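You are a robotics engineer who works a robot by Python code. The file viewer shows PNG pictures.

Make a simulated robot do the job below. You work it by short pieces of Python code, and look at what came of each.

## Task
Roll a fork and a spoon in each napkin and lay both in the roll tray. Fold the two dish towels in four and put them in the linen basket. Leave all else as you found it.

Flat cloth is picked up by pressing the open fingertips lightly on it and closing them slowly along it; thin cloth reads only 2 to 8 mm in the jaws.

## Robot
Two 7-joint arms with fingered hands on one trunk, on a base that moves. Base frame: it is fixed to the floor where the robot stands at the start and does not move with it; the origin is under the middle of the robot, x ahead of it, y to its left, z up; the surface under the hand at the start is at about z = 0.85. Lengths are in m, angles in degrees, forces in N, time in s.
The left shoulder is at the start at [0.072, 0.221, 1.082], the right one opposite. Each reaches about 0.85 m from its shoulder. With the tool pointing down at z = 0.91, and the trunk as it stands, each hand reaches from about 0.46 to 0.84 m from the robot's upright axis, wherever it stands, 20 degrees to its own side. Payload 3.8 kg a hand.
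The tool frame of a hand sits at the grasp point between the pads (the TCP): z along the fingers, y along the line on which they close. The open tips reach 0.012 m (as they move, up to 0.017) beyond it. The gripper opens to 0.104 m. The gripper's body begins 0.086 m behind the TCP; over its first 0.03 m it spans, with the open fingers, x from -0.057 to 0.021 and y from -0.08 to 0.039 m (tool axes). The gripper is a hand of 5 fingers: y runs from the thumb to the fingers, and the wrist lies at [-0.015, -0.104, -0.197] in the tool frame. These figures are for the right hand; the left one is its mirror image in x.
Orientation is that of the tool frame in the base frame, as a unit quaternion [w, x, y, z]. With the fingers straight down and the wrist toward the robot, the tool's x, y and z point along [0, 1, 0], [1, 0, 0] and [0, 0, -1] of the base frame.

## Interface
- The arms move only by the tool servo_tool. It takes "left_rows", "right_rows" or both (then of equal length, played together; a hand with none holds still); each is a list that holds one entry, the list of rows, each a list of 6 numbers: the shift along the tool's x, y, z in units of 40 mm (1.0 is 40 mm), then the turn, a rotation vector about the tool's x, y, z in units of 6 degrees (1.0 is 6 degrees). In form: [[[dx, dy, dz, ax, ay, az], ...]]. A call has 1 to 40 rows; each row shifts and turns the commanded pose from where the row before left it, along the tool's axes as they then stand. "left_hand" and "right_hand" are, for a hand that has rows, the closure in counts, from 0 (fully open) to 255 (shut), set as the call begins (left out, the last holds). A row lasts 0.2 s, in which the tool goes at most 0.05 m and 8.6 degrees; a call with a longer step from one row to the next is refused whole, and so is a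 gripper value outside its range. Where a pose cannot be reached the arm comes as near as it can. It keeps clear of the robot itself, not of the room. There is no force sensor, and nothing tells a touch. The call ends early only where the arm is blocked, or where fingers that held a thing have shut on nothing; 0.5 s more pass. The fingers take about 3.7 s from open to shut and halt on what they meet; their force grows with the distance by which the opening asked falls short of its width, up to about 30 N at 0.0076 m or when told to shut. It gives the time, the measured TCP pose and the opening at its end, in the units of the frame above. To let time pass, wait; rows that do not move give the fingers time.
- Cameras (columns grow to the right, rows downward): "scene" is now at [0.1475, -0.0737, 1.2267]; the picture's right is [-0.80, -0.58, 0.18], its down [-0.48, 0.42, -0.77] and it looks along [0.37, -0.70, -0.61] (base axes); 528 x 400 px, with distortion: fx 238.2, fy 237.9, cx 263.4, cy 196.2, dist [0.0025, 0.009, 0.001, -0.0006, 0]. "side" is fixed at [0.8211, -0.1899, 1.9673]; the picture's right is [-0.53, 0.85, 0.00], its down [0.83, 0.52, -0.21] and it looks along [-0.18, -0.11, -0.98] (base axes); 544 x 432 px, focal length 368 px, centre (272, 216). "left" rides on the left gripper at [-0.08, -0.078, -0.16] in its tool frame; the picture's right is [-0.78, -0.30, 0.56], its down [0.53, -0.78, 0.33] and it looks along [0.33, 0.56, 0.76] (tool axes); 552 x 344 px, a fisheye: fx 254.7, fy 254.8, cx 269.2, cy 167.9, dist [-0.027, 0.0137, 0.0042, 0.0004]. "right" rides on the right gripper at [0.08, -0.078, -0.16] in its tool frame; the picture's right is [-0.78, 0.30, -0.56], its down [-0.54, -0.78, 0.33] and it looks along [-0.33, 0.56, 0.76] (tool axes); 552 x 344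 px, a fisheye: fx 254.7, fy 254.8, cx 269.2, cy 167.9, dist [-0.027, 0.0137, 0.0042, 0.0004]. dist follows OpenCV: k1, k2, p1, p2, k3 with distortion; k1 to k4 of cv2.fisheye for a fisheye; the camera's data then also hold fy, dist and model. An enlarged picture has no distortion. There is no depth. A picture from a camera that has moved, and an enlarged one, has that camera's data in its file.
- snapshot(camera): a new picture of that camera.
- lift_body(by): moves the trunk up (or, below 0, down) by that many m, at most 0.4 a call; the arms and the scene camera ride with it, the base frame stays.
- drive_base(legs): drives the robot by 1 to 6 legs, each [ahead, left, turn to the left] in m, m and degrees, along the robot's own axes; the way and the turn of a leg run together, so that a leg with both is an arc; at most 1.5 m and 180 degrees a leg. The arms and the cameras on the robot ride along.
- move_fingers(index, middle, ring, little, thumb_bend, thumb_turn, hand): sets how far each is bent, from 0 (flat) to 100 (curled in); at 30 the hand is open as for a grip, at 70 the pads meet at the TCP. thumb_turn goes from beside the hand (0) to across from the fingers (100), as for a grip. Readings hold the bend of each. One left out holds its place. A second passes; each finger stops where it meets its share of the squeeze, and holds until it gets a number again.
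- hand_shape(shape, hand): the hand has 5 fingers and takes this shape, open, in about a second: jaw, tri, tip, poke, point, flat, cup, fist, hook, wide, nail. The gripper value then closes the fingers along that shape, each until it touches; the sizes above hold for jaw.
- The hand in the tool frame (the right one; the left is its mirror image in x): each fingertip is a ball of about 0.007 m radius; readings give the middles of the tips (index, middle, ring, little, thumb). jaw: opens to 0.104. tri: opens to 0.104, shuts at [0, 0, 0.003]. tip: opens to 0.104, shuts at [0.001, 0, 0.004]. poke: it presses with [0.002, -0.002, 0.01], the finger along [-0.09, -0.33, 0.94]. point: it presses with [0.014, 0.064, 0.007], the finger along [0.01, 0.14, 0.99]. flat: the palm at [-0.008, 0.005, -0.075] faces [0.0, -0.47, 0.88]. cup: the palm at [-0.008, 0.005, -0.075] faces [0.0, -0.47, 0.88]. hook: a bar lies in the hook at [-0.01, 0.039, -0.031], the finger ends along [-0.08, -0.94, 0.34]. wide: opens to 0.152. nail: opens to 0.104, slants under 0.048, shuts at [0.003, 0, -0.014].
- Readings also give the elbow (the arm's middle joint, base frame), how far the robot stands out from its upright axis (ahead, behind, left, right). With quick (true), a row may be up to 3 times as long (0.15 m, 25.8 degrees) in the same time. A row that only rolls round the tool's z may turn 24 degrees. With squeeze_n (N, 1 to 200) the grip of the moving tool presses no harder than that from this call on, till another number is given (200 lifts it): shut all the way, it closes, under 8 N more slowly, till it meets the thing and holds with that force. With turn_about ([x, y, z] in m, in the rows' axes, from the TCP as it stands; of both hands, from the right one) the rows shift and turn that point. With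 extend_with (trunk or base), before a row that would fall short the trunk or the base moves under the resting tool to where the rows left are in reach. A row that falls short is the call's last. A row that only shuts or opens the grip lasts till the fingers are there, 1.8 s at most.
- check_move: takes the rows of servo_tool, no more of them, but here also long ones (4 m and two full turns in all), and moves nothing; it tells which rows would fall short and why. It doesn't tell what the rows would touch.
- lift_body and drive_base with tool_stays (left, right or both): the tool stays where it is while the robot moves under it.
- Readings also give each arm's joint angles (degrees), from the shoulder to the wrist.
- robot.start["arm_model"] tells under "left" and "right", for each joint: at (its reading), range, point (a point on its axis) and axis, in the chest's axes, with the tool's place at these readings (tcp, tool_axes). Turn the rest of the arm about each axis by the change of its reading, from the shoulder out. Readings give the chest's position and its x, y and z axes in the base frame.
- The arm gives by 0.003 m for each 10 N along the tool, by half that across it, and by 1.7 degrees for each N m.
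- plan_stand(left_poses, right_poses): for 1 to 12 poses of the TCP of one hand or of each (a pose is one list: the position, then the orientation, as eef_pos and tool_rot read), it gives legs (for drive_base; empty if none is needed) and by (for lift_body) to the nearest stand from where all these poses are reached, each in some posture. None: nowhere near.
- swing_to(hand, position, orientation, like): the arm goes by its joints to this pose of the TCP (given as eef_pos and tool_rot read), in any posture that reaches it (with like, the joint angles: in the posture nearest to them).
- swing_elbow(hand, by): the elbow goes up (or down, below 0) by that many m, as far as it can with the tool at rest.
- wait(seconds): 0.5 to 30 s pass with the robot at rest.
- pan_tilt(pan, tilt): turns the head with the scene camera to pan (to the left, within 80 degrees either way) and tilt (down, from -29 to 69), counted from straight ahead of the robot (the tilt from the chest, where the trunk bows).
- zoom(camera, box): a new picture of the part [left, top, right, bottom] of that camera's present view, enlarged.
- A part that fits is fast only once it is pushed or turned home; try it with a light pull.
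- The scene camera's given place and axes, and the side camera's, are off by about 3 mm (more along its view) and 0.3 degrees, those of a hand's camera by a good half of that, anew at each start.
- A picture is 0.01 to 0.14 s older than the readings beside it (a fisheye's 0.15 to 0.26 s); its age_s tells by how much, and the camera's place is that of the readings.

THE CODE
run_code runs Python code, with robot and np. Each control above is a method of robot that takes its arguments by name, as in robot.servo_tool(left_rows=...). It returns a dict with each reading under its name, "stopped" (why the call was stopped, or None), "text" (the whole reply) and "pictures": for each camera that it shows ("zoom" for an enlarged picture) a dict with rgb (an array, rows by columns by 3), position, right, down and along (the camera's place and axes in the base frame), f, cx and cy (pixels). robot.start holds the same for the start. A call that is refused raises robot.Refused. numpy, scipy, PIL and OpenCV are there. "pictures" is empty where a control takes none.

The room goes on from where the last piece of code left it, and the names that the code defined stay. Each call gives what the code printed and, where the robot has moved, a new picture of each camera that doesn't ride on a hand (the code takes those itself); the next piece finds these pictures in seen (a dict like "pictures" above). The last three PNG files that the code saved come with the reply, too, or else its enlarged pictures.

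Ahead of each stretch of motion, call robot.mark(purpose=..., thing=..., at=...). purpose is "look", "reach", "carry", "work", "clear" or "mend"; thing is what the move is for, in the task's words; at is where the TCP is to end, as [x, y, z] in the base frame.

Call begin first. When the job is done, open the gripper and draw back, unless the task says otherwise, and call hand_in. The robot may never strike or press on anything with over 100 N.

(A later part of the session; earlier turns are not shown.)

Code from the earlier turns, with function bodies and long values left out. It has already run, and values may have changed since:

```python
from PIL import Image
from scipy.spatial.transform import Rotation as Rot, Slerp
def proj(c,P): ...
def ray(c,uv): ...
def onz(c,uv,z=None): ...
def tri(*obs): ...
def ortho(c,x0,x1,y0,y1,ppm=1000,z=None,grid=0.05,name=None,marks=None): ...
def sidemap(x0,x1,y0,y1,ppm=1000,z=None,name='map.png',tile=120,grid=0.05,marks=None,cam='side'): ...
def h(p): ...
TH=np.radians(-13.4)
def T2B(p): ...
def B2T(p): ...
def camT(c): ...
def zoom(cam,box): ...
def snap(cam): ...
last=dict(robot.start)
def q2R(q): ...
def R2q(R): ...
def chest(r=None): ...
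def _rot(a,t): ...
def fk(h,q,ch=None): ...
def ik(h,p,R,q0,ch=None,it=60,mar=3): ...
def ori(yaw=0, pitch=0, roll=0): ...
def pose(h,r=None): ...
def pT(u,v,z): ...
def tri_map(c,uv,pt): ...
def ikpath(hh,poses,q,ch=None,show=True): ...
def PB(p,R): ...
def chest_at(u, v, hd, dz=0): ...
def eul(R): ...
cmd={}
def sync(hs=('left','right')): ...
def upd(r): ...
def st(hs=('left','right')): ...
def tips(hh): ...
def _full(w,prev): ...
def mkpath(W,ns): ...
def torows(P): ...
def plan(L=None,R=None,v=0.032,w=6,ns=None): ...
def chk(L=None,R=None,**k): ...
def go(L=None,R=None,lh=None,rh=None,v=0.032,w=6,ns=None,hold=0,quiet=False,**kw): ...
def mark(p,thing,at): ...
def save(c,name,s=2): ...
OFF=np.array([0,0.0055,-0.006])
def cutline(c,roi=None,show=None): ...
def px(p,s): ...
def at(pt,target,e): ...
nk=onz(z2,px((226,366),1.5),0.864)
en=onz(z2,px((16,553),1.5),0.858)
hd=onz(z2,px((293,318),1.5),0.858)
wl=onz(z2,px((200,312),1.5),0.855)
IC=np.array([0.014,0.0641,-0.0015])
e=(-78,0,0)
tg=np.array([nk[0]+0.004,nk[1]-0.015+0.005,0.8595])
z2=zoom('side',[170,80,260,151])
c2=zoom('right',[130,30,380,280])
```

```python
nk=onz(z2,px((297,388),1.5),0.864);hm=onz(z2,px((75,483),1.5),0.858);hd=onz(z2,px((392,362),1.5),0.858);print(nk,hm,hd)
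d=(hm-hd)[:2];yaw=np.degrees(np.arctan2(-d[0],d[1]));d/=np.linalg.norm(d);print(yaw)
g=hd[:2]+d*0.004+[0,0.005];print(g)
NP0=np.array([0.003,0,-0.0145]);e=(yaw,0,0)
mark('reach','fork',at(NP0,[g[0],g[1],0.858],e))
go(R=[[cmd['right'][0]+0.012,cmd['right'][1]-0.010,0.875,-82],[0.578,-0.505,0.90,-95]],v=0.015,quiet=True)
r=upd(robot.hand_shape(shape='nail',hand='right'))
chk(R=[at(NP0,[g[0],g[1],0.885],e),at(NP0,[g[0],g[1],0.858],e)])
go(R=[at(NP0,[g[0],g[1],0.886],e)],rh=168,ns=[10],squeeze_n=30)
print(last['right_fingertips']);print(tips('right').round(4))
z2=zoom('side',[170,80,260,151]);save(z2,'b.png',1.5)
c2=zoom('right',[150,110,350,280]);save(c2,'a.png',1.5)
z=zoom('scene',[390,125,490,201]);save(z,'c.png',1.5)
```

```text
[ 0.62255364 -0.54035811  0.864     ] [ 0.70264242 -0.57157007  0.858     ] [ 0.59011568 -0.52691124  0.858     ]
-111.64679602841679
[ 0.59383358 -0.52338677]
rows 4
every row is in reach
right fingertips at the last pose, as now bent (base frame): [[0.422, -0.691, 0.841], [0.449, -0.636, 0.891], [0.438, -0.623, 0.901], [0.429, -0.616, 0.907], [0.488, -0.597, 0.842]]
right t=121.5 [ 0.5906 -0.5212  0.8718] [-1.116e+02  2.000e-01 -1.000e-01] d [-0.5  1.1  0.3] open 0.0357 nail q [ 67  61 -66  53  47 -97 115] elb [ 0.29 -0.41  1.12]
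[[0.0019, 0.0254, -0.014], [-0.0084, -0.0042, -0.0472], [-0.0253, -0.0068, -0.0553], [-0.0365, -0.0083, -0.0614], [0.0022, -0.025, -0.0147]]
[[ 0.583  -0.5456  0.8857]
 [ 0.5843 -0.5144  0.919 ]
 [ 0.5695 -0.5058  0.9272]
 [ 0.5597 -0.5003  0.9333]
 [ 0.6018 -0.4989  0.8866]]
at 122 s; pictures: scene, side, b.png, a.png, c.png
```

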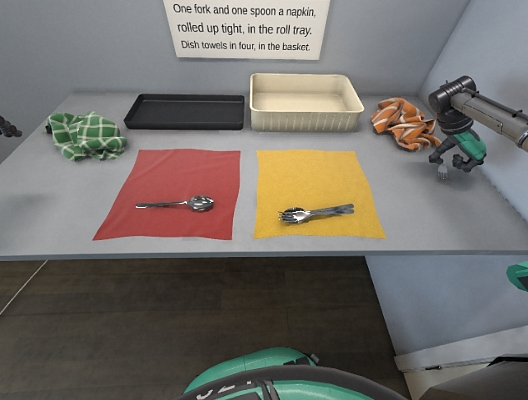

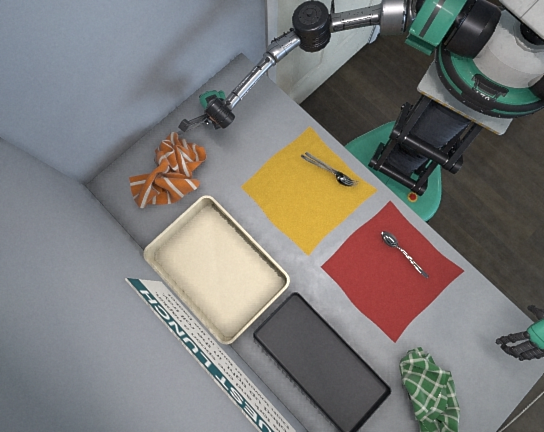

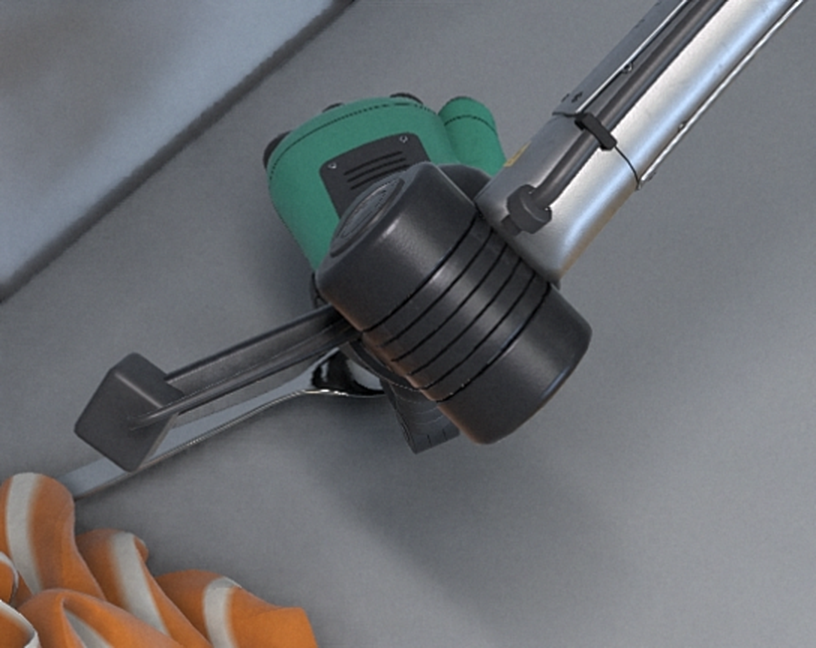

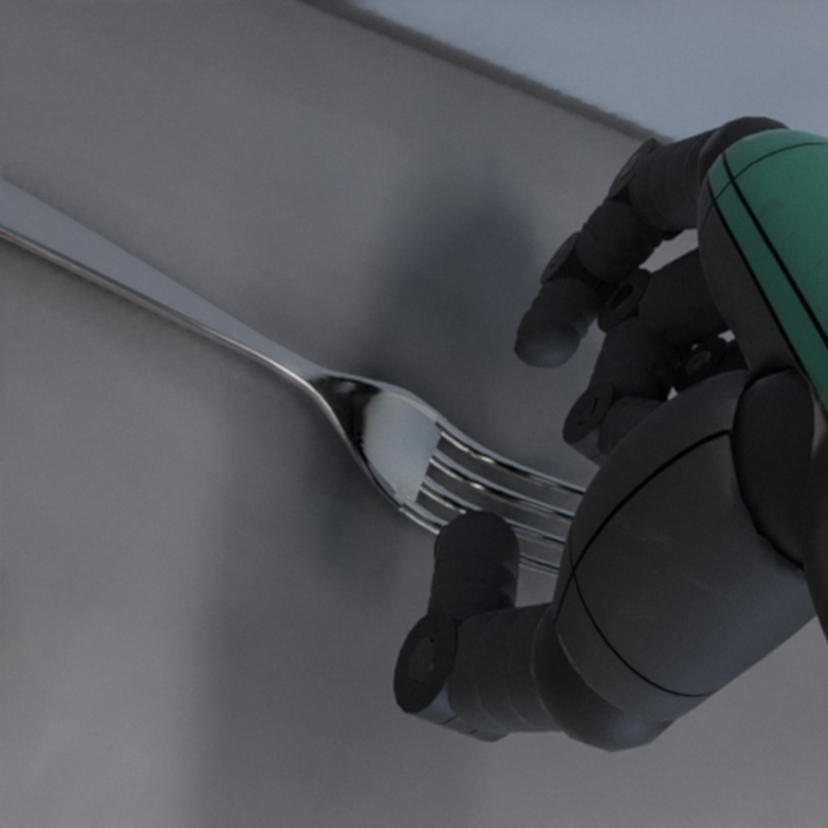

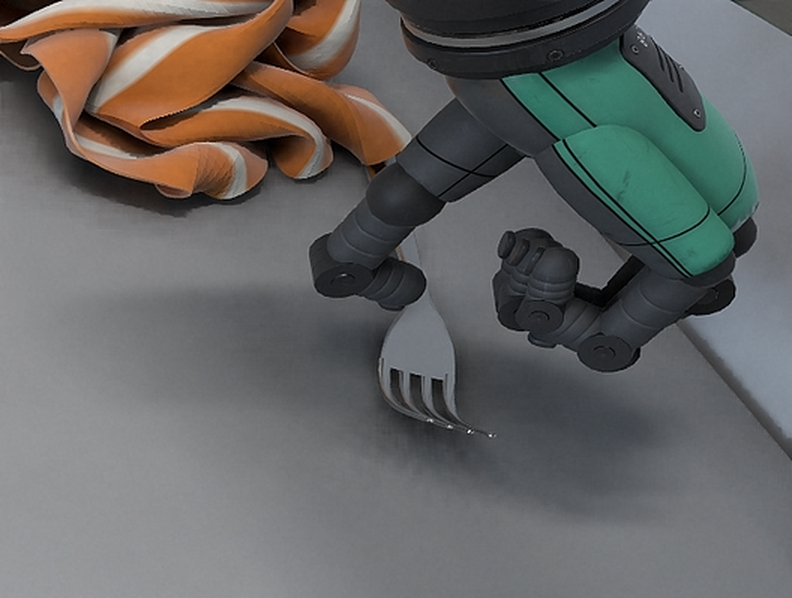

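```python
hc=onz(c2,px((418,459),1.5),0.854);mid=tips('right')[[0,4]].mean(0);print(hc,mid)
p,R=pose('right');print(R.T@(hc-mid))
dy=float((R.T@(hc-mid))[1]);sh=R[:,1]*np.clip(dy,-0.003,0.003)*0.6
go(R=[[cmd['right'][0]+sh[0],cmd['right'][1]+sh[1],0.843]],v=0.007)
print(last['right_fingertips'])
z=zoom('scene',[410,140,480,193]);save(z,'c.png',1.5)
c2=zoom('right',[180,130,330,270]);save(c2,'a.png',1.3)
```

```text
[ 0.59679173 -0.52450681  0.854     ] [ 0.59239883 -0.52222492  0.88614666]
[0.00496331 0.00062517 0.03213856]
right t=122.6 [ 0.5901 -0.5215  0.8429] [-1.116e+02  2.000e-01 -1.000e-01] d [-0.8  1.1 -0.1] open 0.0357 nail q [ 65  59 -66  50  46 -94 116] elb [ 0.29 -0.4   1.11]
[[0.0019, 0.0254, -0.014], [-0.0084, -0.0042, -0.0472], [-0.0253, -0.0068, -0.0553], [-0.0365, -0.0083, -0.0614], [0.0022, -0.025, -0.0147]]
at 123 s; pictures: scene, side, c.png, a.png
```

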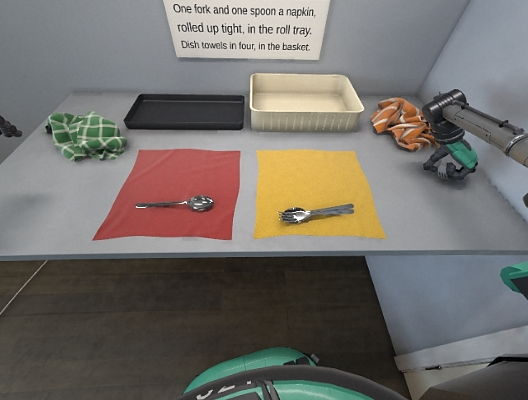

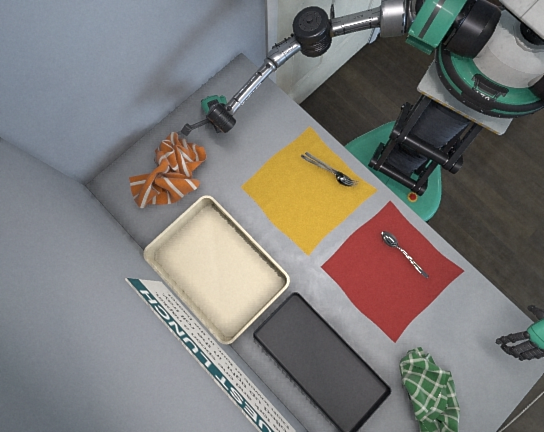

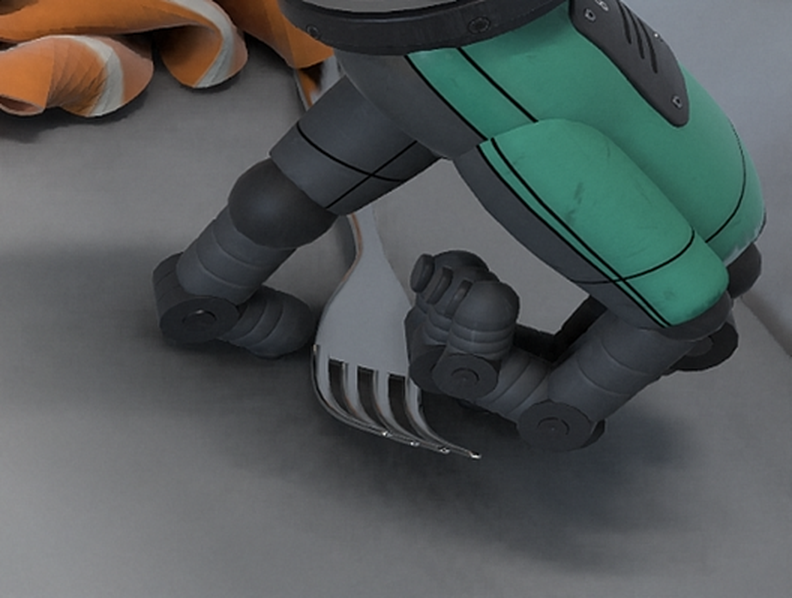

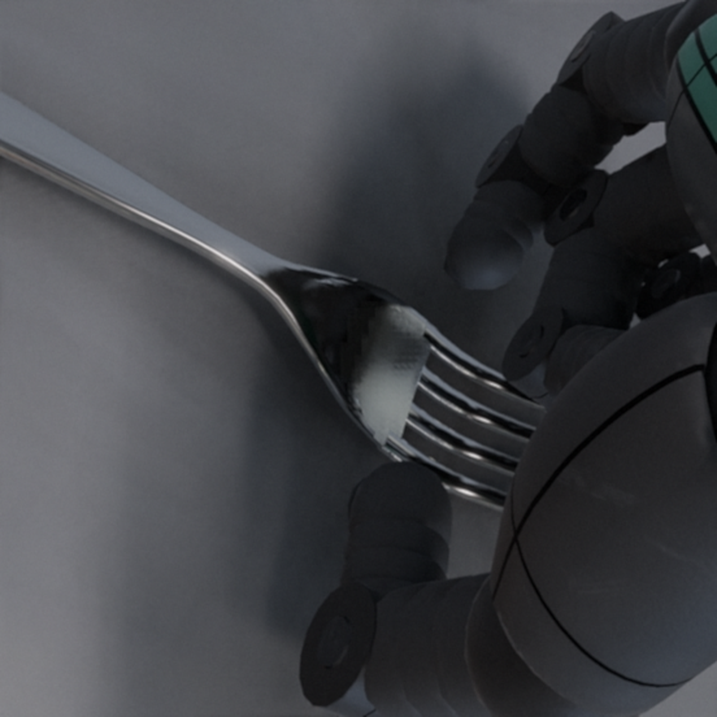

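```python
p,R=pose('right');sh=R[:,0]*0.005
go(R=[[cmd['right'][0]+sh[0],cmd['right'][1]+sh[1],0.841]],ns=[2])
go(R=[[]],rh=255,ns=[6],squeeze_n=5)
print(last['right_fingertips'])
c2=zoom('right',[180,130,330,270]);save(c2,'a.png',1.3)
mark('carry','fork',[0.476,0.14,0.86])
c0=cmd['right'].copy();bk=-R[:,0]
go(R=[[c0[0]+bk[0]*0.008,c0[1]+bk[1]*0.008,0.855],[c0[0]+bk[0]*0.04,c0[1]+bk[1]*0.04,0.875]],v=0.008)
print(last['right_fingertips'])
z=zoom('scene',[390,125,490,201]);save(z,'c.png',1.5)
c2=zoom('right',[80,60,350,280]);save(c2,'b.png',1.3)
```

```text
right t=123.5 [ 0.5949 -0.5235  0.8425] [-111.6    0.3    0. ] d [-0.6  1.   1.5] open 0.0359 nail q [ 66  57 -66  46  46 -93 114] elb [ 0.3  -0.39  1.11]
right t=125.6 [ 0.5952 -0.523   0.8426] [-1.115e+02  1.000e-01  1.000e-01] d [-0.3  1.5  1.6] open 0.0197 nail q [ 66  57 -66  47  46 -93 115] elb [ 0.3  -0.39  1.11]
[[0.0024, 0.0159, -0.0136], [-0.0086, -0.0031, -0.0564], [-0.0253, -0.0059, -0.064], [-0.0367, -0.0065, -0.0685], [0.0022, -0.0187, -0.0157]]
right t=127.5 [ 0.5586 -0.5089  0.8752] [-1.115e+02  1.000e-01 -0.000e+00] d [0.3 0.8 0.2] open 0.0174 nail q [  62   69  -63   68   50 -101  122] elb [ 0.26 -0.44  1.13]
[[0.0034, 0.0154, -0.0146], [-0.0089, -0.0031, -0.0568], [-0.025, -0.0052, -0.0639], [-0.0367, -0.0065, -0.0685], [0.002, -0.018, -0.0159]]
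at 127 s; pictures: scene, side, a.png, c.png, b.png
```

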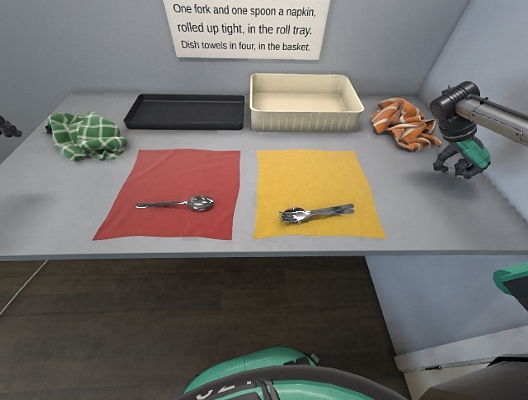

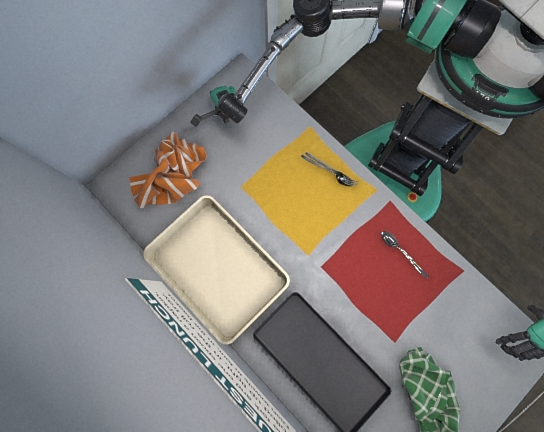

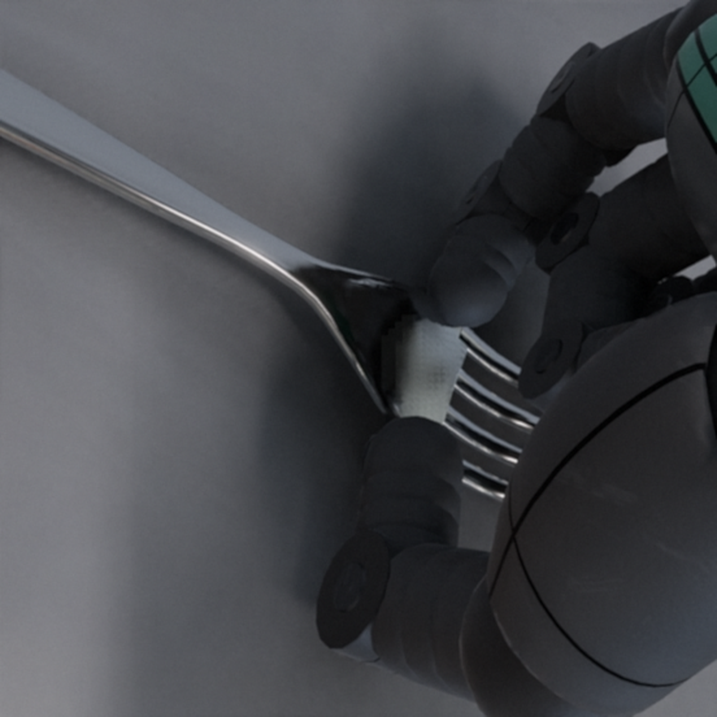

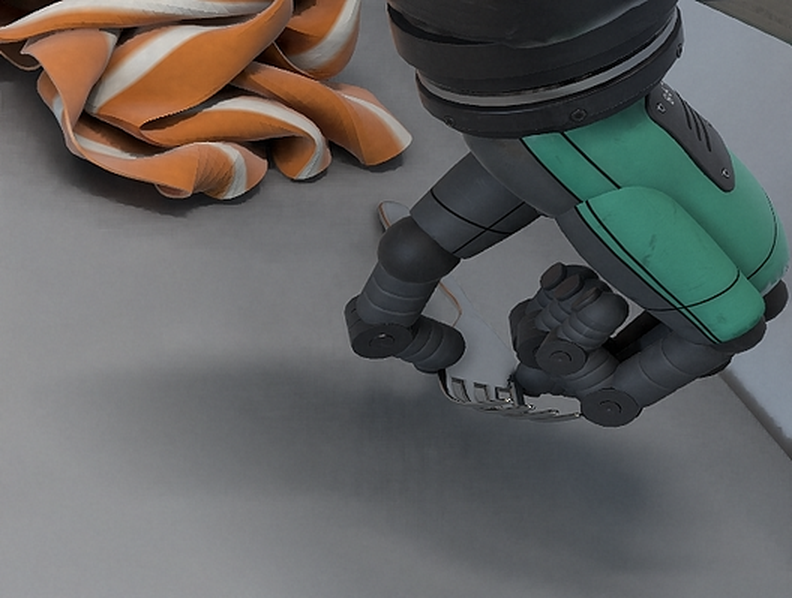

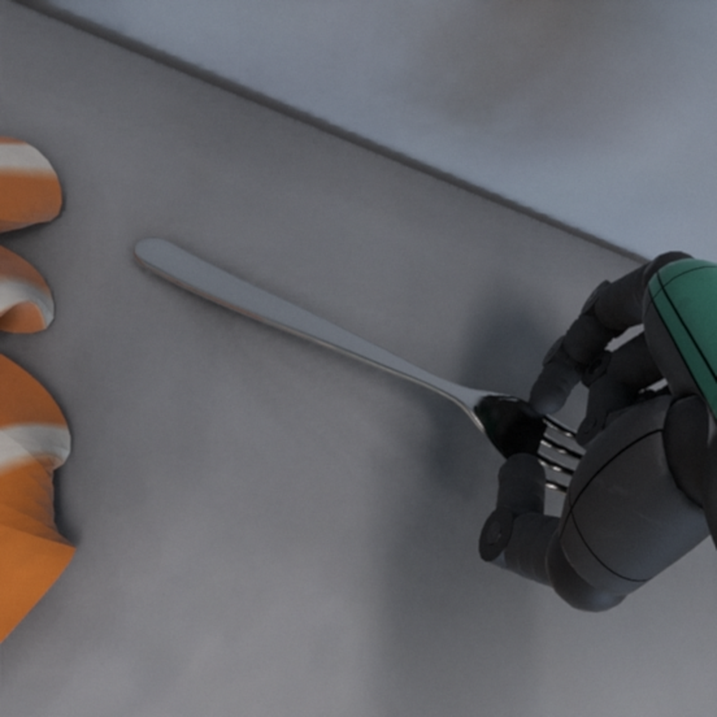

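```python
NP2=np.array([0.003,-0.0015,-0.012])
go(R=[at(NP2,[0.545,-0.495,0.925],(-103,0,12))],v=0.008,w=3)
print(last['right_fingertips'])
z=zoom('scene',[390,115,500,198]);save(z,'c.png',1.5)
c2=zoom('right',[80,60,350,280]);save(c2,'b.png',1.3)
z2=zoom('side',[170,80,260,151]);save(z2,'a.png',1.5)
```

```text
right t=129.1 [ 0.5435 -0.4954  0.9121] [-1.031e+02 -1.000e-01  1.210e+01] d [-0.7  0.9 -0.5] open 0.0172 nail q [ 57  84 -63  94  50 -93 132] elb [ 0.2  -0.47  1.17]
[[0.0034, 0.0154, -0.0146], [-0.0089, -0.0031, -0.0568], [-0.025, -0.0052, -0.0639], [-0.0367, -0.0065, -0.0685], [0.002, -0.018, -0.0159]]
at 129 s; pictures: scene, side, c.png, b.png, a.png
```

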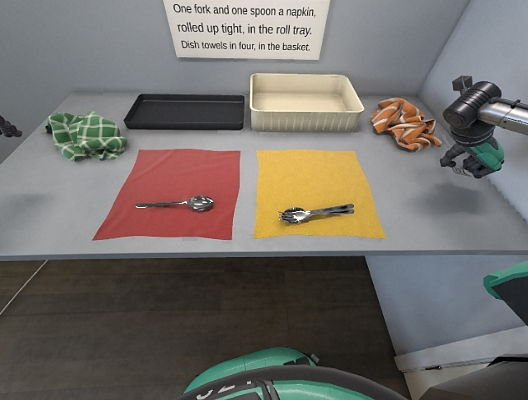

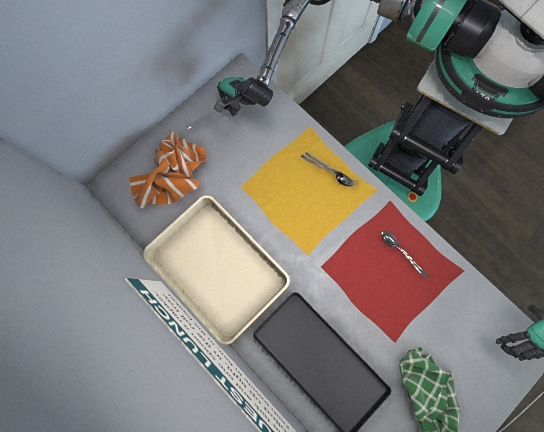

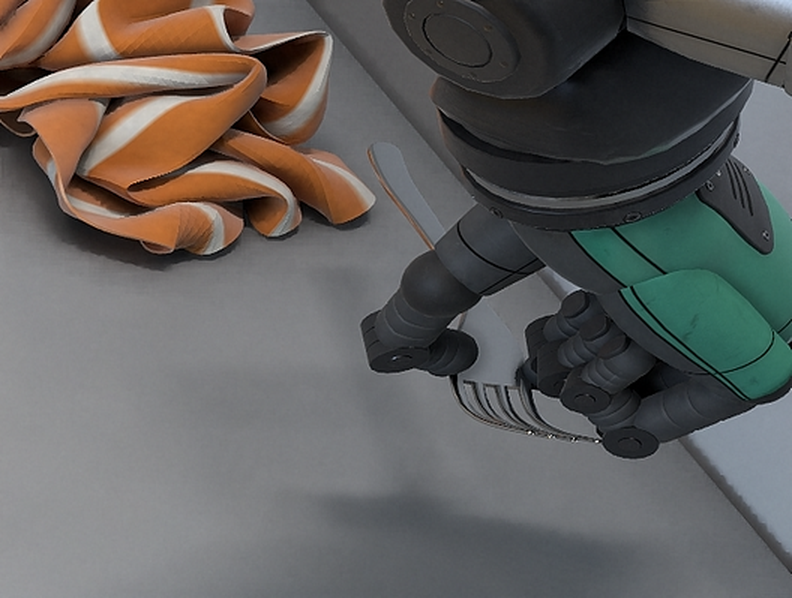

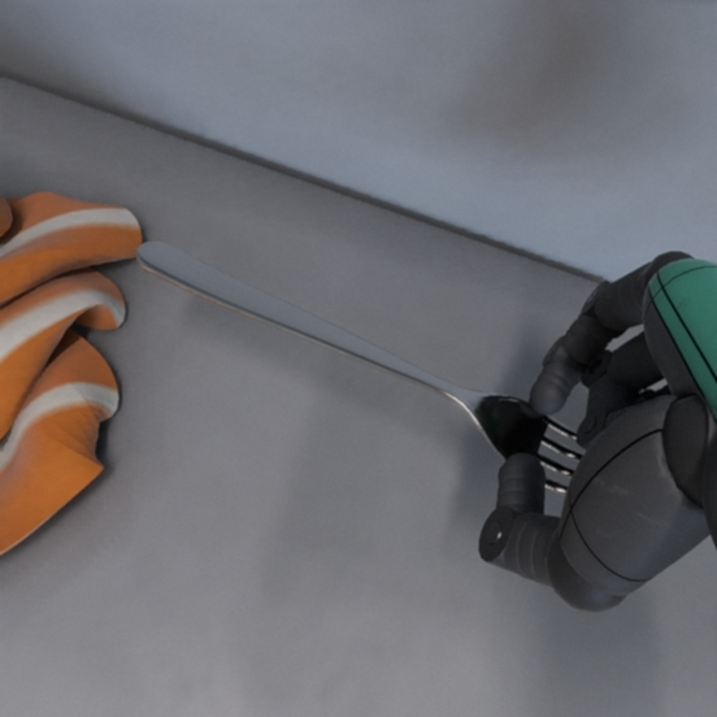

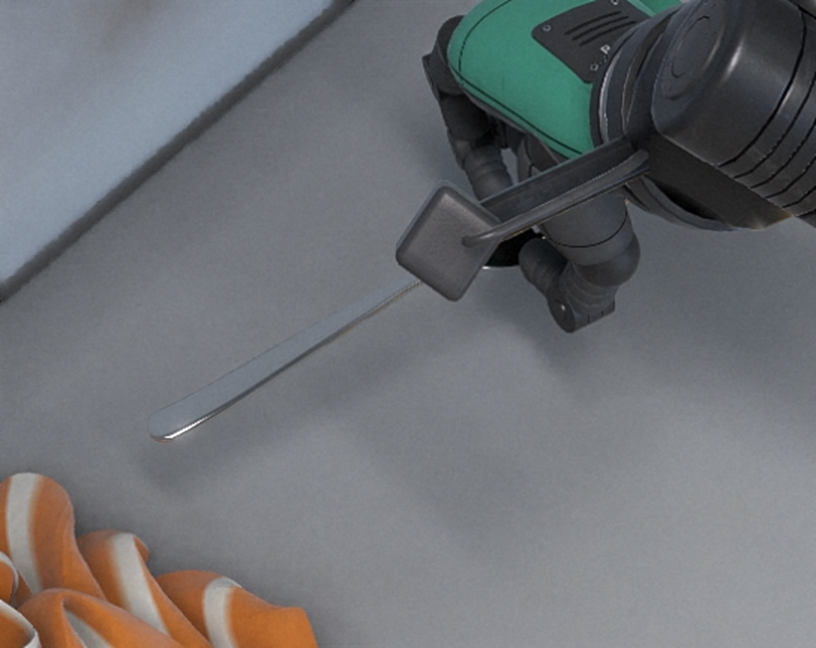

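```python
e_=tri((z2,px((152,430),1.5)),(z,px((376,146),1.5)));p,R=pose('right');EF=R.T@(e_[0]+OFF-p);print(e_,EF)
yo=np.degrees(np.arctan2(EF[1]-NP2[1],(EF[0]-NP2[0])));print('fork yaw in hand',yo)
yw=3.5+yo
go(R=[at(NP2,[0.49,-0.25,0.96],(-48,0,12)),at(NP2,[0.478,0.09,0.945],(yw-4,0,12)),at(NP2,[0.477,0.147,0.90],(yw,0,11))],v=0.025,w=4.5)
print(last['right_fingertips'])
z2=zoom('side',[360,205,450,276]);save(z2,'b.png',1.5)
z=zoom('scene',[120,165,230,248]);save(z,'c.png',1.5)
c2=zoom('right',[80,60,350,280]);save(c2,'a.png',1.3)
```

```text
(array([ 0.68016204, -0.53368587,  0.91825033]), array([0.0027, 0.0027])) [0.13745066 0.00088545 0.02920403]
fork yaw in hand 1.0164447050450212
right t=135.5 [0.4773 0.147  0.8874] [ 4.6 -0.1 11.2] d [-1.2  0.6 -0.2] open 0.0172 nail q [ 66  24 -78 105  27 -82  89] elb [ 0.35 -0.24  1.06]
[[0.0034, 0.0154, -0.0146], [-0.0089, -0.0031, -0.0568], [-0.025, -0.0052, -0.0639], [-0.0367, -0.0065, -0.0685], [0.0027, -0.0182, -0.0148]]
at 136 s; pictures: scene, side, b.png, c.png, a.png
```

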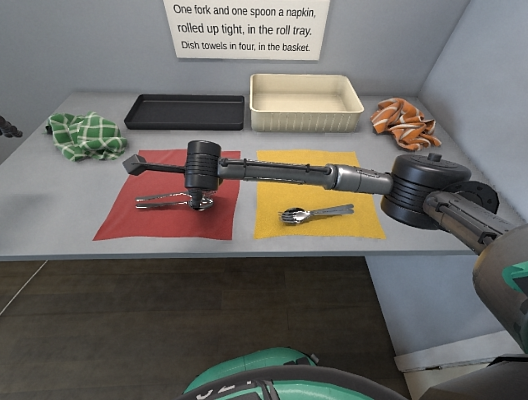

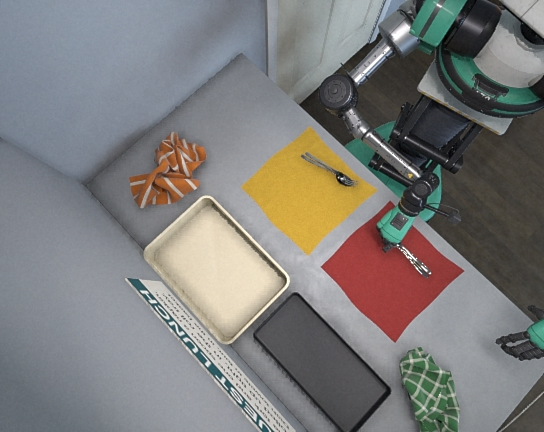

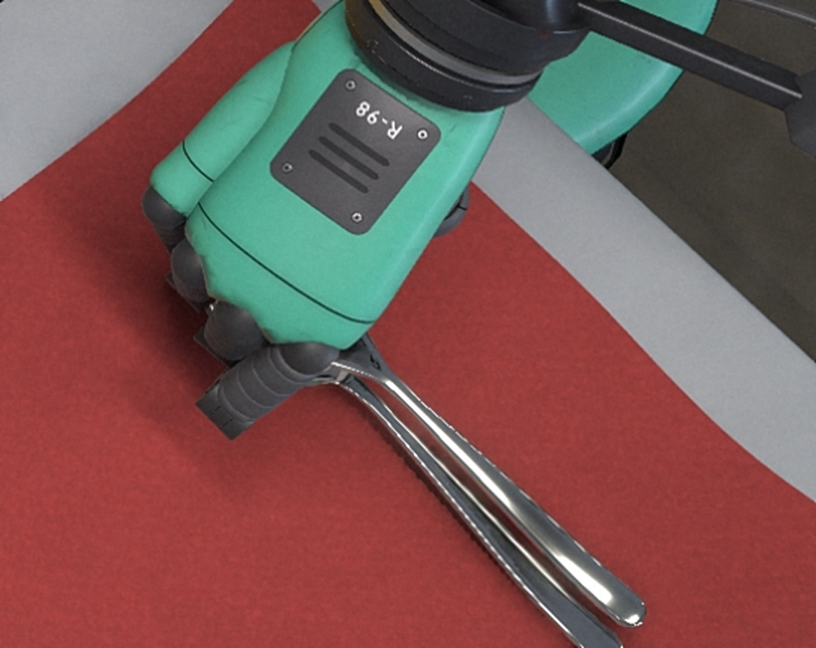

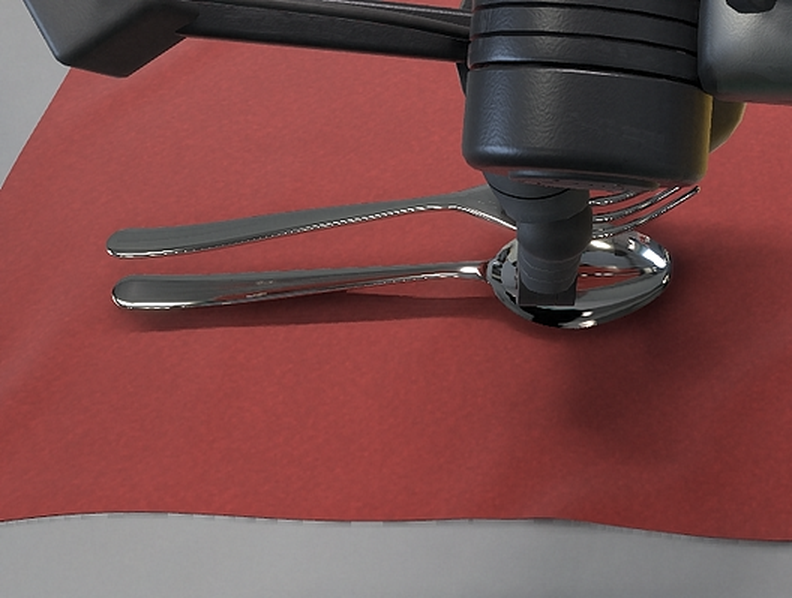

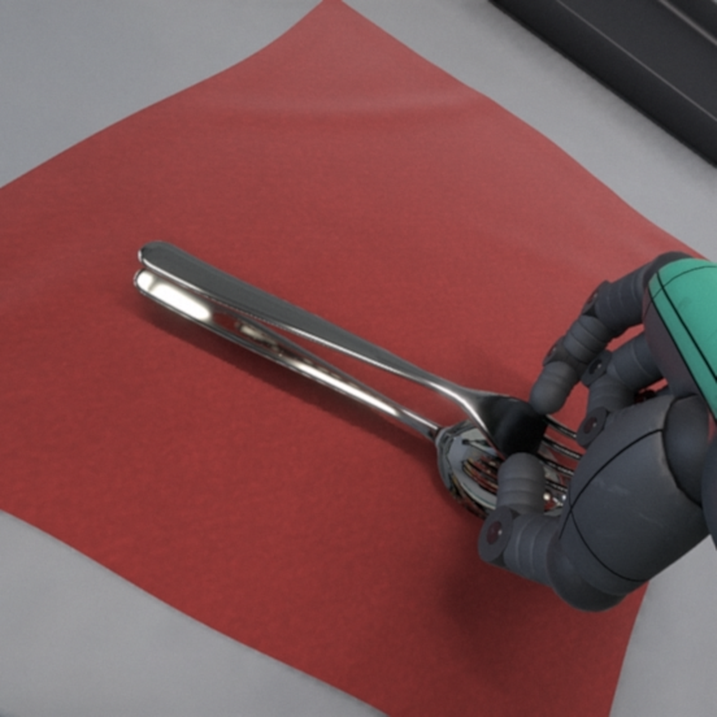

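```python
fn=tri((z2,px((384,372),1.5)),(z,px((448,204),1.5)));fe=tri((z2,px((638,620),1.5)),(z,px((106,245),1.5)))
sn=onz(z,px((487,270),1.5),0.8735);se=onz(z,px((112,293),1.5),0.862);print(fn,fe,sn,se)
```

```text
(array([0.47630856, 0.17168281, 0.90498658]), array([0.0002, 0.0002])) (array([0.47308736, 0.28321916, 0.88936766]), array([0.0008, 0.0008])) [0.47457356 0.16582101 0.8735    ] [0.4748759  0.29137682 0.862     ]
at 136 s; pictures: none, as the robot has not moved
```

```python
go(R=[at(NP2,[0.476,0.146,0.8755],(yw+4,0,10))],v=0.006)
mark('clear','fork',[0.48,0.12,0.93])
go(R=[[]],rh=165,ns=[3],squeeze_n=30,quiet=True)
go(R=[at(NP2,[0.477,0.146,0.90],(yw+4,0,8)),at(NP2,[0.485,0.10,0.945],(4,0,3))],v=[0.01,0.02])
z2=zoom('side',[360,205,450,276]);save(z2,'b.png',1.5)
z=zoom('scene',[120,165,230,248]);save(z,'c.png',1.5)
```

```text
right t=136.7 [0.4764 0.1458 0.8626] [ 8.5  0.1 10.1] d [-1.2  0.4 -0.6] open 0.0166 nail q [ 65  25 -80 103  27 -78  86] elb [ 0.35 -0.25  1.06]
right t=140.3 [0.4858 0.0982 0.933 ] [ 4.1 -0.   2.8] d [-0.9  0.5  0.1] open 0.0367 nail q [ 72  29 -76 110  34 -92  84] elb [ 0.36 -0.26  1.09]
at 140 s; pictures: scene, side, b.png, c.png
```

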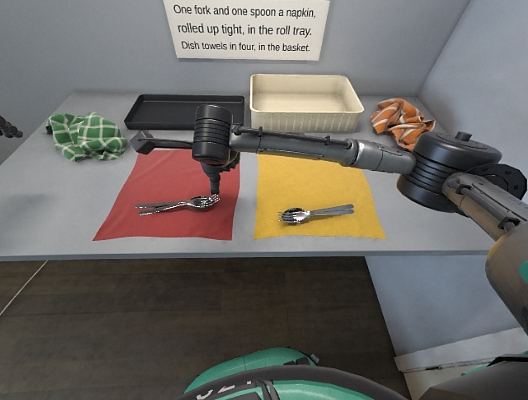

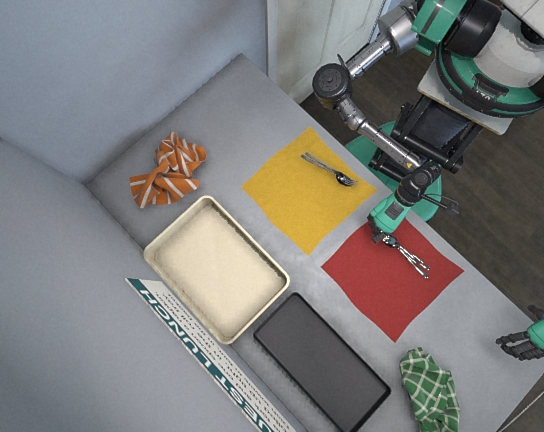

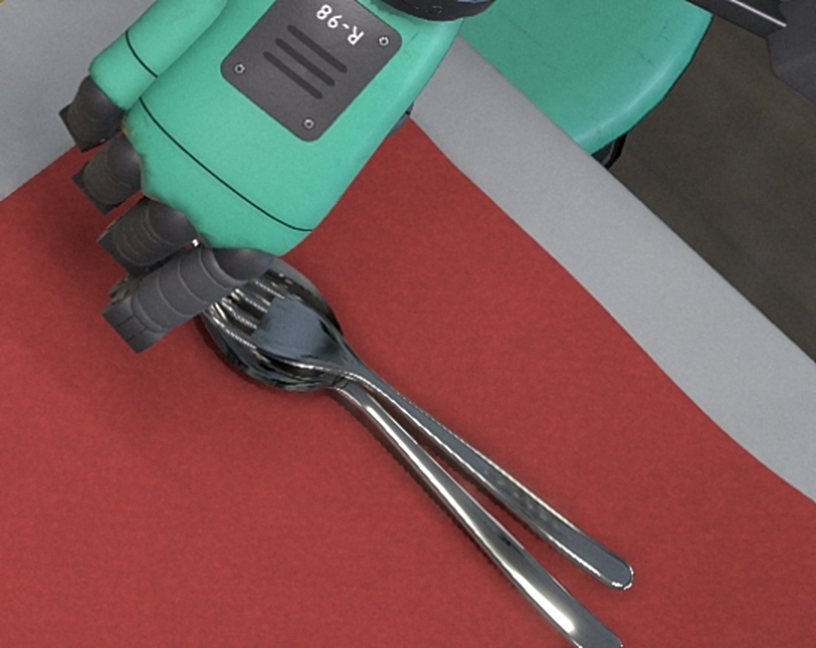

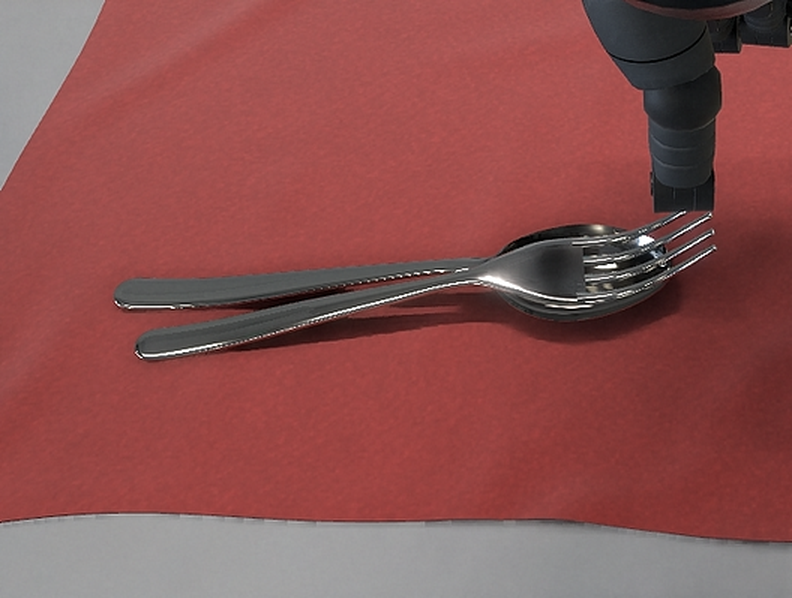

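```python
def base():
    x,y,t=last['robot x, y, heading'];b=B2T([x,y,0]);return np.array([b[0],b[1],t-np.degrees(TH)])
def drive(u,v,hd=0,**kw):
    b=base();d=Rot.from_euler('z',-b[2],degrees=True).apply([u-b[0],v-b[1],0])
    r=upd(robot.drive_base(legs=[[float(d[0]),float(d[1]),float(hd-b[2])]],**kw));sync();print('base',base().round(3));st();return r
for ub in (-0.05,-0.02):
    print(ub);ch=chest_at(ub,0.205,0)
    _=ikpath('right',[([0.41,0.085,0.862],ori(0)),([0.52,0.085,0.87],ori(0,30)),([0.665,0.085,0.862],ori(0)),([0.5,0.085,1.03],ori(0)),([0.335,0.085,0.87],ori(0,-10)),([0.476,0.09,0.862],ori(0)),([0.6,0.09,1.05],ori(0))],np.array(last['right_joint angles']),ch)
mark('reach','napkin',[0.41,0.085,0.862])
r=drive(-0.04,0.205,0)
r=upd(robot.pan_tilt(pan=0,tilt=42))
```

```text
-0.05
[0.41  0.085 0.862] err 0.0000 worst 0.0000 [ 64.  51. -81. 121.  30. -75.  75.] elbow [ 0.16 -0.23  1.09]
[0.52  0.085 0.87 ] err 0.0001 worst 0.0001 [ 77.  24. -75.  64.  67. -83.  38.] elbow [ 0.25 -0.11  1.11]
[0.665 0.085 0.862] err 0.0001 worst 0.0001 [ 77.  14. -77.  44.  50. -52.  38.] elbow [ 0.26 -0.06  1.11]
[0.5   0.085 1.03 ] err 0.0000 worst 0.0001 [ 85.  43. -72. 106.  53. -84.  59.] elbow [ 0.22 -0.2   1.16]
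[0.335 0.085 0.87 ] err 0.0000 worst 0.0000 [ 62.  58. -91. 139.   9. -81.  89.] elbow [ 0.13 -0.25  1.09]
[0.476 0.09  0.862] err 0.0000 worst 0.0000 [ 71.  44. -84. 107.  35. -69.  70.] elbow [ 0.2 -0.2  1.1]
[0.6  0.09 1.05] err 0.0000 worst 0.0000 [ 91.  30. -74.  78.  56. -77.  47.] elbow [ 0.25 -0.14  1.18]
-0.02
[0.41  0.085 0.862] err 0.0000 worst 0.0000 [ 63.  53. -82. 127.  28. -77.  78.] elbow [ 0.18 -0.23  1.09]
[0.52  0.085 0.87 ] err 0.0001 worst 0.0001 [ 75.  29. -75.  75.  67. -84.  44.] elbow [ 0.27 -0.13  1.11]
[0.665 0.085 0.862] err 0.0000 worst 0.0000 [ 75.  22. -78.  60.  46. -56.  46.] elbow [ 0.28 -0.1   1.1 ]
[0.5   0.085 1.03 ] err 0.0000 worst 0.0001 [ 83.  46. -71. 113.  53. -86.  63.] elbow [ 0.24 -0.21  1.16]
[0.335 0.085 0.87 ] err 0.0145 worst 0.0145 [  68.   56. -100.  141.    8.  -85.   95.] elbow [ 0.18 -0.24  1.1 ]
[0.476 0.09  0.862] err 0.0000 worst 0.0000 [ 77.  47. -92. 113.  35. -69.  77.] elbow [ 0.22 -0.21  1.12]
[0.6  0.09 1.05] err 0.0000 worst 0.0000 [ 95.  35. -81.  87.  60. -76.  53.] elbow [ 0.27 -0.16  1.2 ]
base [-0.017  0.208 -0.1  ]
left t=142.5 [0.5506 0.5662 1.0311] [-13.1  -0.1  -0.1] d [0. 0. 0.] open 0.1037 jaw q [ 68  68 -49  94  76 -68   8] elb [0.14 0.69 1.15]
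right t=142.5 [0.4783 0.1908 0.9326] [-9.2  0.1  2.8] d [0. 0. 0.] open 0.0367 nail q [ 72  29 -76 110  34 -92  84] elb [ 0.27 -0.13  1.09]
at 144 s; pictures: scene, side
```

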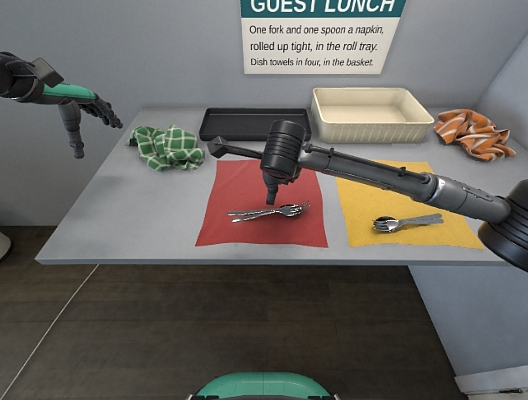

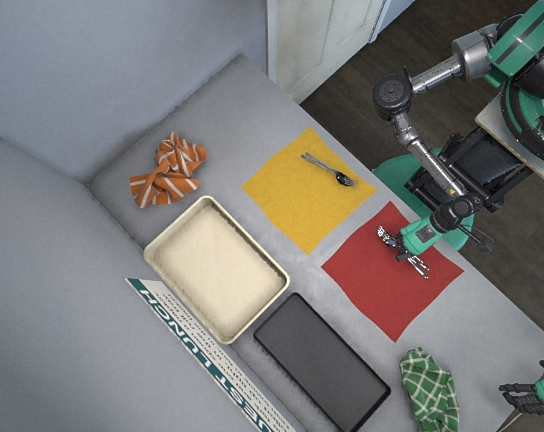

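```python
def drive(u,v,hd=0,**kw):
    b=base();t=hd-b[2];d=Rot.from_euler('z',-b[2]-t/2,degrees=True).apply([u-b[0],v-b[1],0])
    if abs(t)>0.5: d=d*(np.radians(t)/2)/np.sin(np.radians(t)/2)
    r=upd(robot.drive_base(legs=[[float(d[0]),float(d[1]),float(t)]],**kw));sync();print('base',base().round(3));st();return r
def cnt(o): return int(round(255*(1-o/0.104)))
mark('reach','napkin',[0.418,0.088,0.862])
r=upd(robot.hand_shape(shape='tri',hand='right'));r=upd(robot.hand_shape(shape='tri',hand='left'))
go(L=[[0.45,0.40,0.95,-3,-2,0],[0.418,0.332,0.882,0,-2,0]],R=[[0.44,0.11,0.925,-2,-2,0],[0.418,0.088,0.882,0,-2,0]],lh=cnt(0.038),rh=cnt(0.038),v=[0.028,0.018],squeeze_n=30)
z=zoom('scene',[175,165,345,294]);save(z,'c.png',2)
z2=zoom('side',[365,175,495,278]);save(z2,'b.png',2)
for hh in ('left','right'): print(tips(hh)[[0,1,4]].round(4),proj(z,tips(hh)[[4]])*2,proj(z2,tips(hh)[[0,1]])*2)
```

```text
left t=149.0 [0.4178 0.3302 0.8823] [-0.2 -2.  -0.1] d [-0.2 -1.8  0.3] open 0.037 tri q [ 50  53 -66 130  25 -81  71] elb [0.17 0.64 1.06]
right t=149.0 [0.4177 0.0866 0.8817] [ 0.  -2.1  0.1] d [-0.3 -1.4 -0.3] open 0.0391 tri q [ 63  54 -80 129  27 -79  78] elb [ 0.19 -0.24  1.09]
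[[0.4436 0.3213 0.8795]
 [0.4443 0.3388 0.8797]
 [0.3906 0.3302 0.8789]] [[196.30035206 453.53266673]] [[670.7095897  841.91706246]
 [708.36985406 879.57156347]]
[[0.4436 0.0936 0.8786]
 [0.4436 0.0781 0.8784]
 [0.3905 0.0858 0.8777]] [[887.93750931 456.18461133]] [[183.52065012 385.34783713]
 [151.41431942 355.35095069]]
at 149 s; pictures: scene, side, c.png, b.png
```

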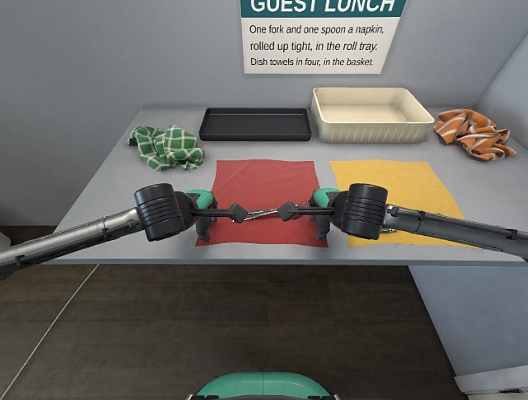

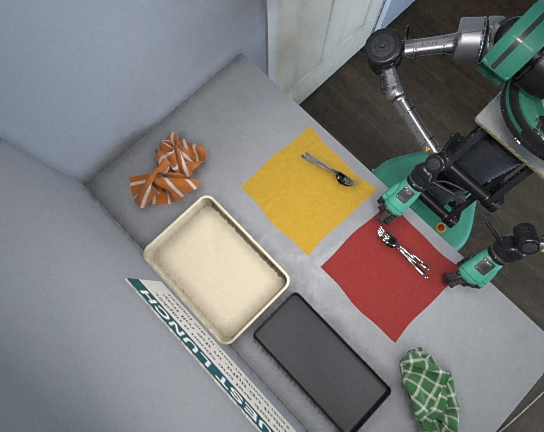

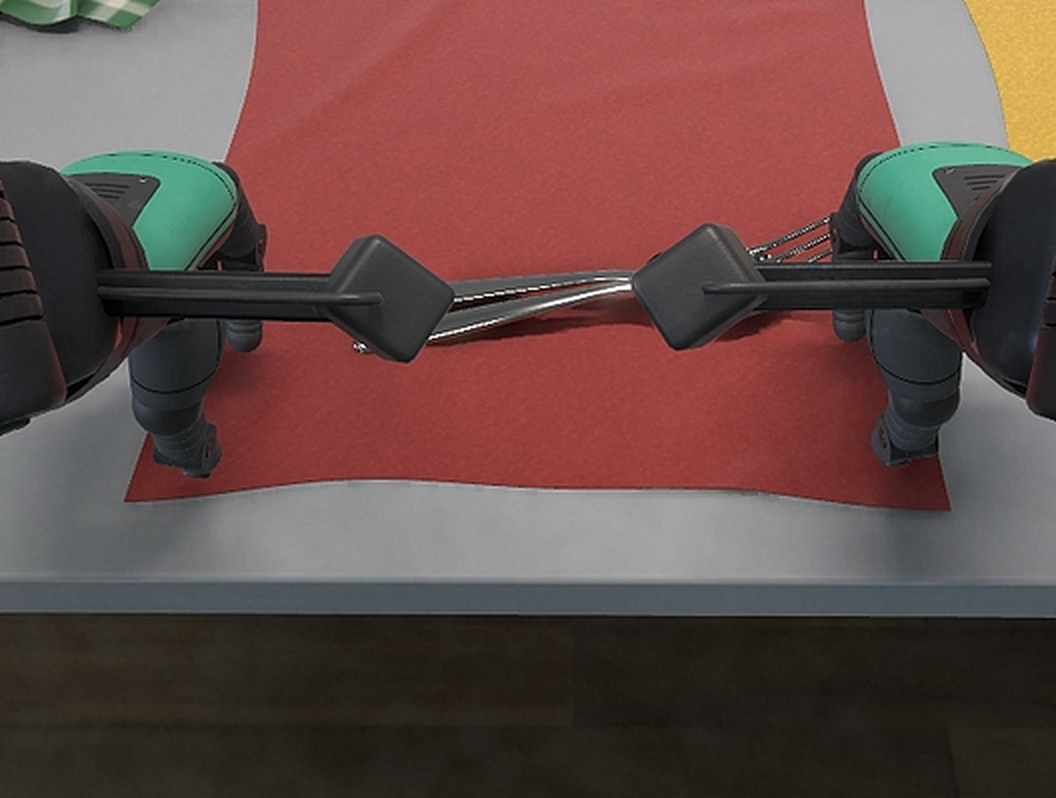

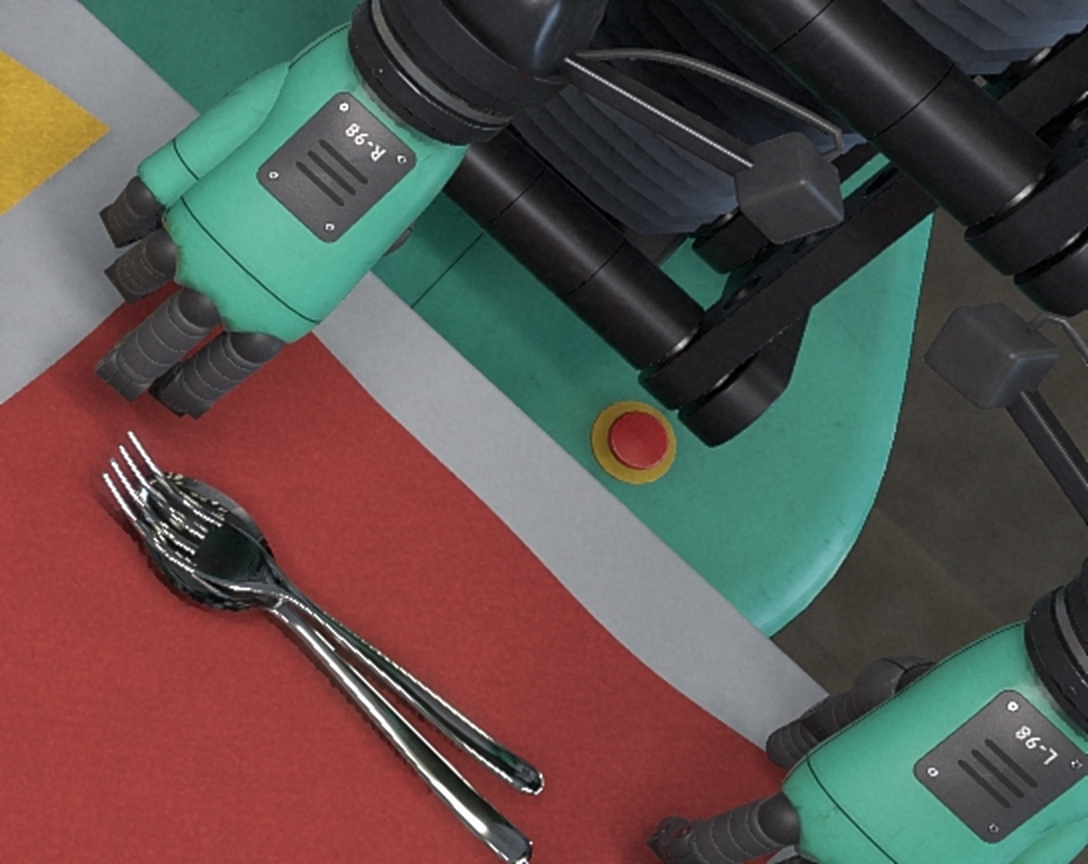

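```python
print('L index',tri((z,px((245,331),2)),(z2,px((672,840),2)))[0]-tips('left')[0])
print('corners',onz(z,px((123,502),2),0.857),onz(z,px((950,511),2),0.857))
go(L=[[0.420,0.332,0.8618]],R=[[0.419,0.090,0.8618]],v=0.006)
for hh in ('left','right'): print(tips(hh)[[0,1,4]].round(4))
cl=zoom('left',[220,120,400,280]);cr=zoom('right',[150,120,330,280])
Image.fromarray(np.hstack([cl['rgb'],cr['rgb']])).save('a.png')
```

```text
L index [-0.00027246 -0.00094598  0.00155069]
corners [0.38433151 0.35971552 0.857     ] [0.38092877 0.06154195 0.857     ]
left t=150.3 [0.4193 0.3297 0.866 ] [-0.2 -1.9 -0.2] d [-0.7 -2.3  4.2] open 0.0378 tri q [ 49  52 -67 128  23 -79  71] elb [0.16 0.64 1.06]
right t=150.3 [0.4187 0.089  0.8644] [ 0.1 -2.   0.2] d [-0.3 -1.   2.6] open 0.0393 tri q [ 61  53 -81 127  25 -77  78] elb [ 0.19 -0.23  1.08]
[[0.4451 0.3207 0.8632]
 [0.4458 0.3382 0.8633]
 [0.393  0.3295 0.8624]]
[[0.4446 0.096  0.8612]
 [0.4446 0.0805 0.8611]
 [0.3916 0.0886 0.8613]]
at 150 s; pictures: scene, side, a.png
```

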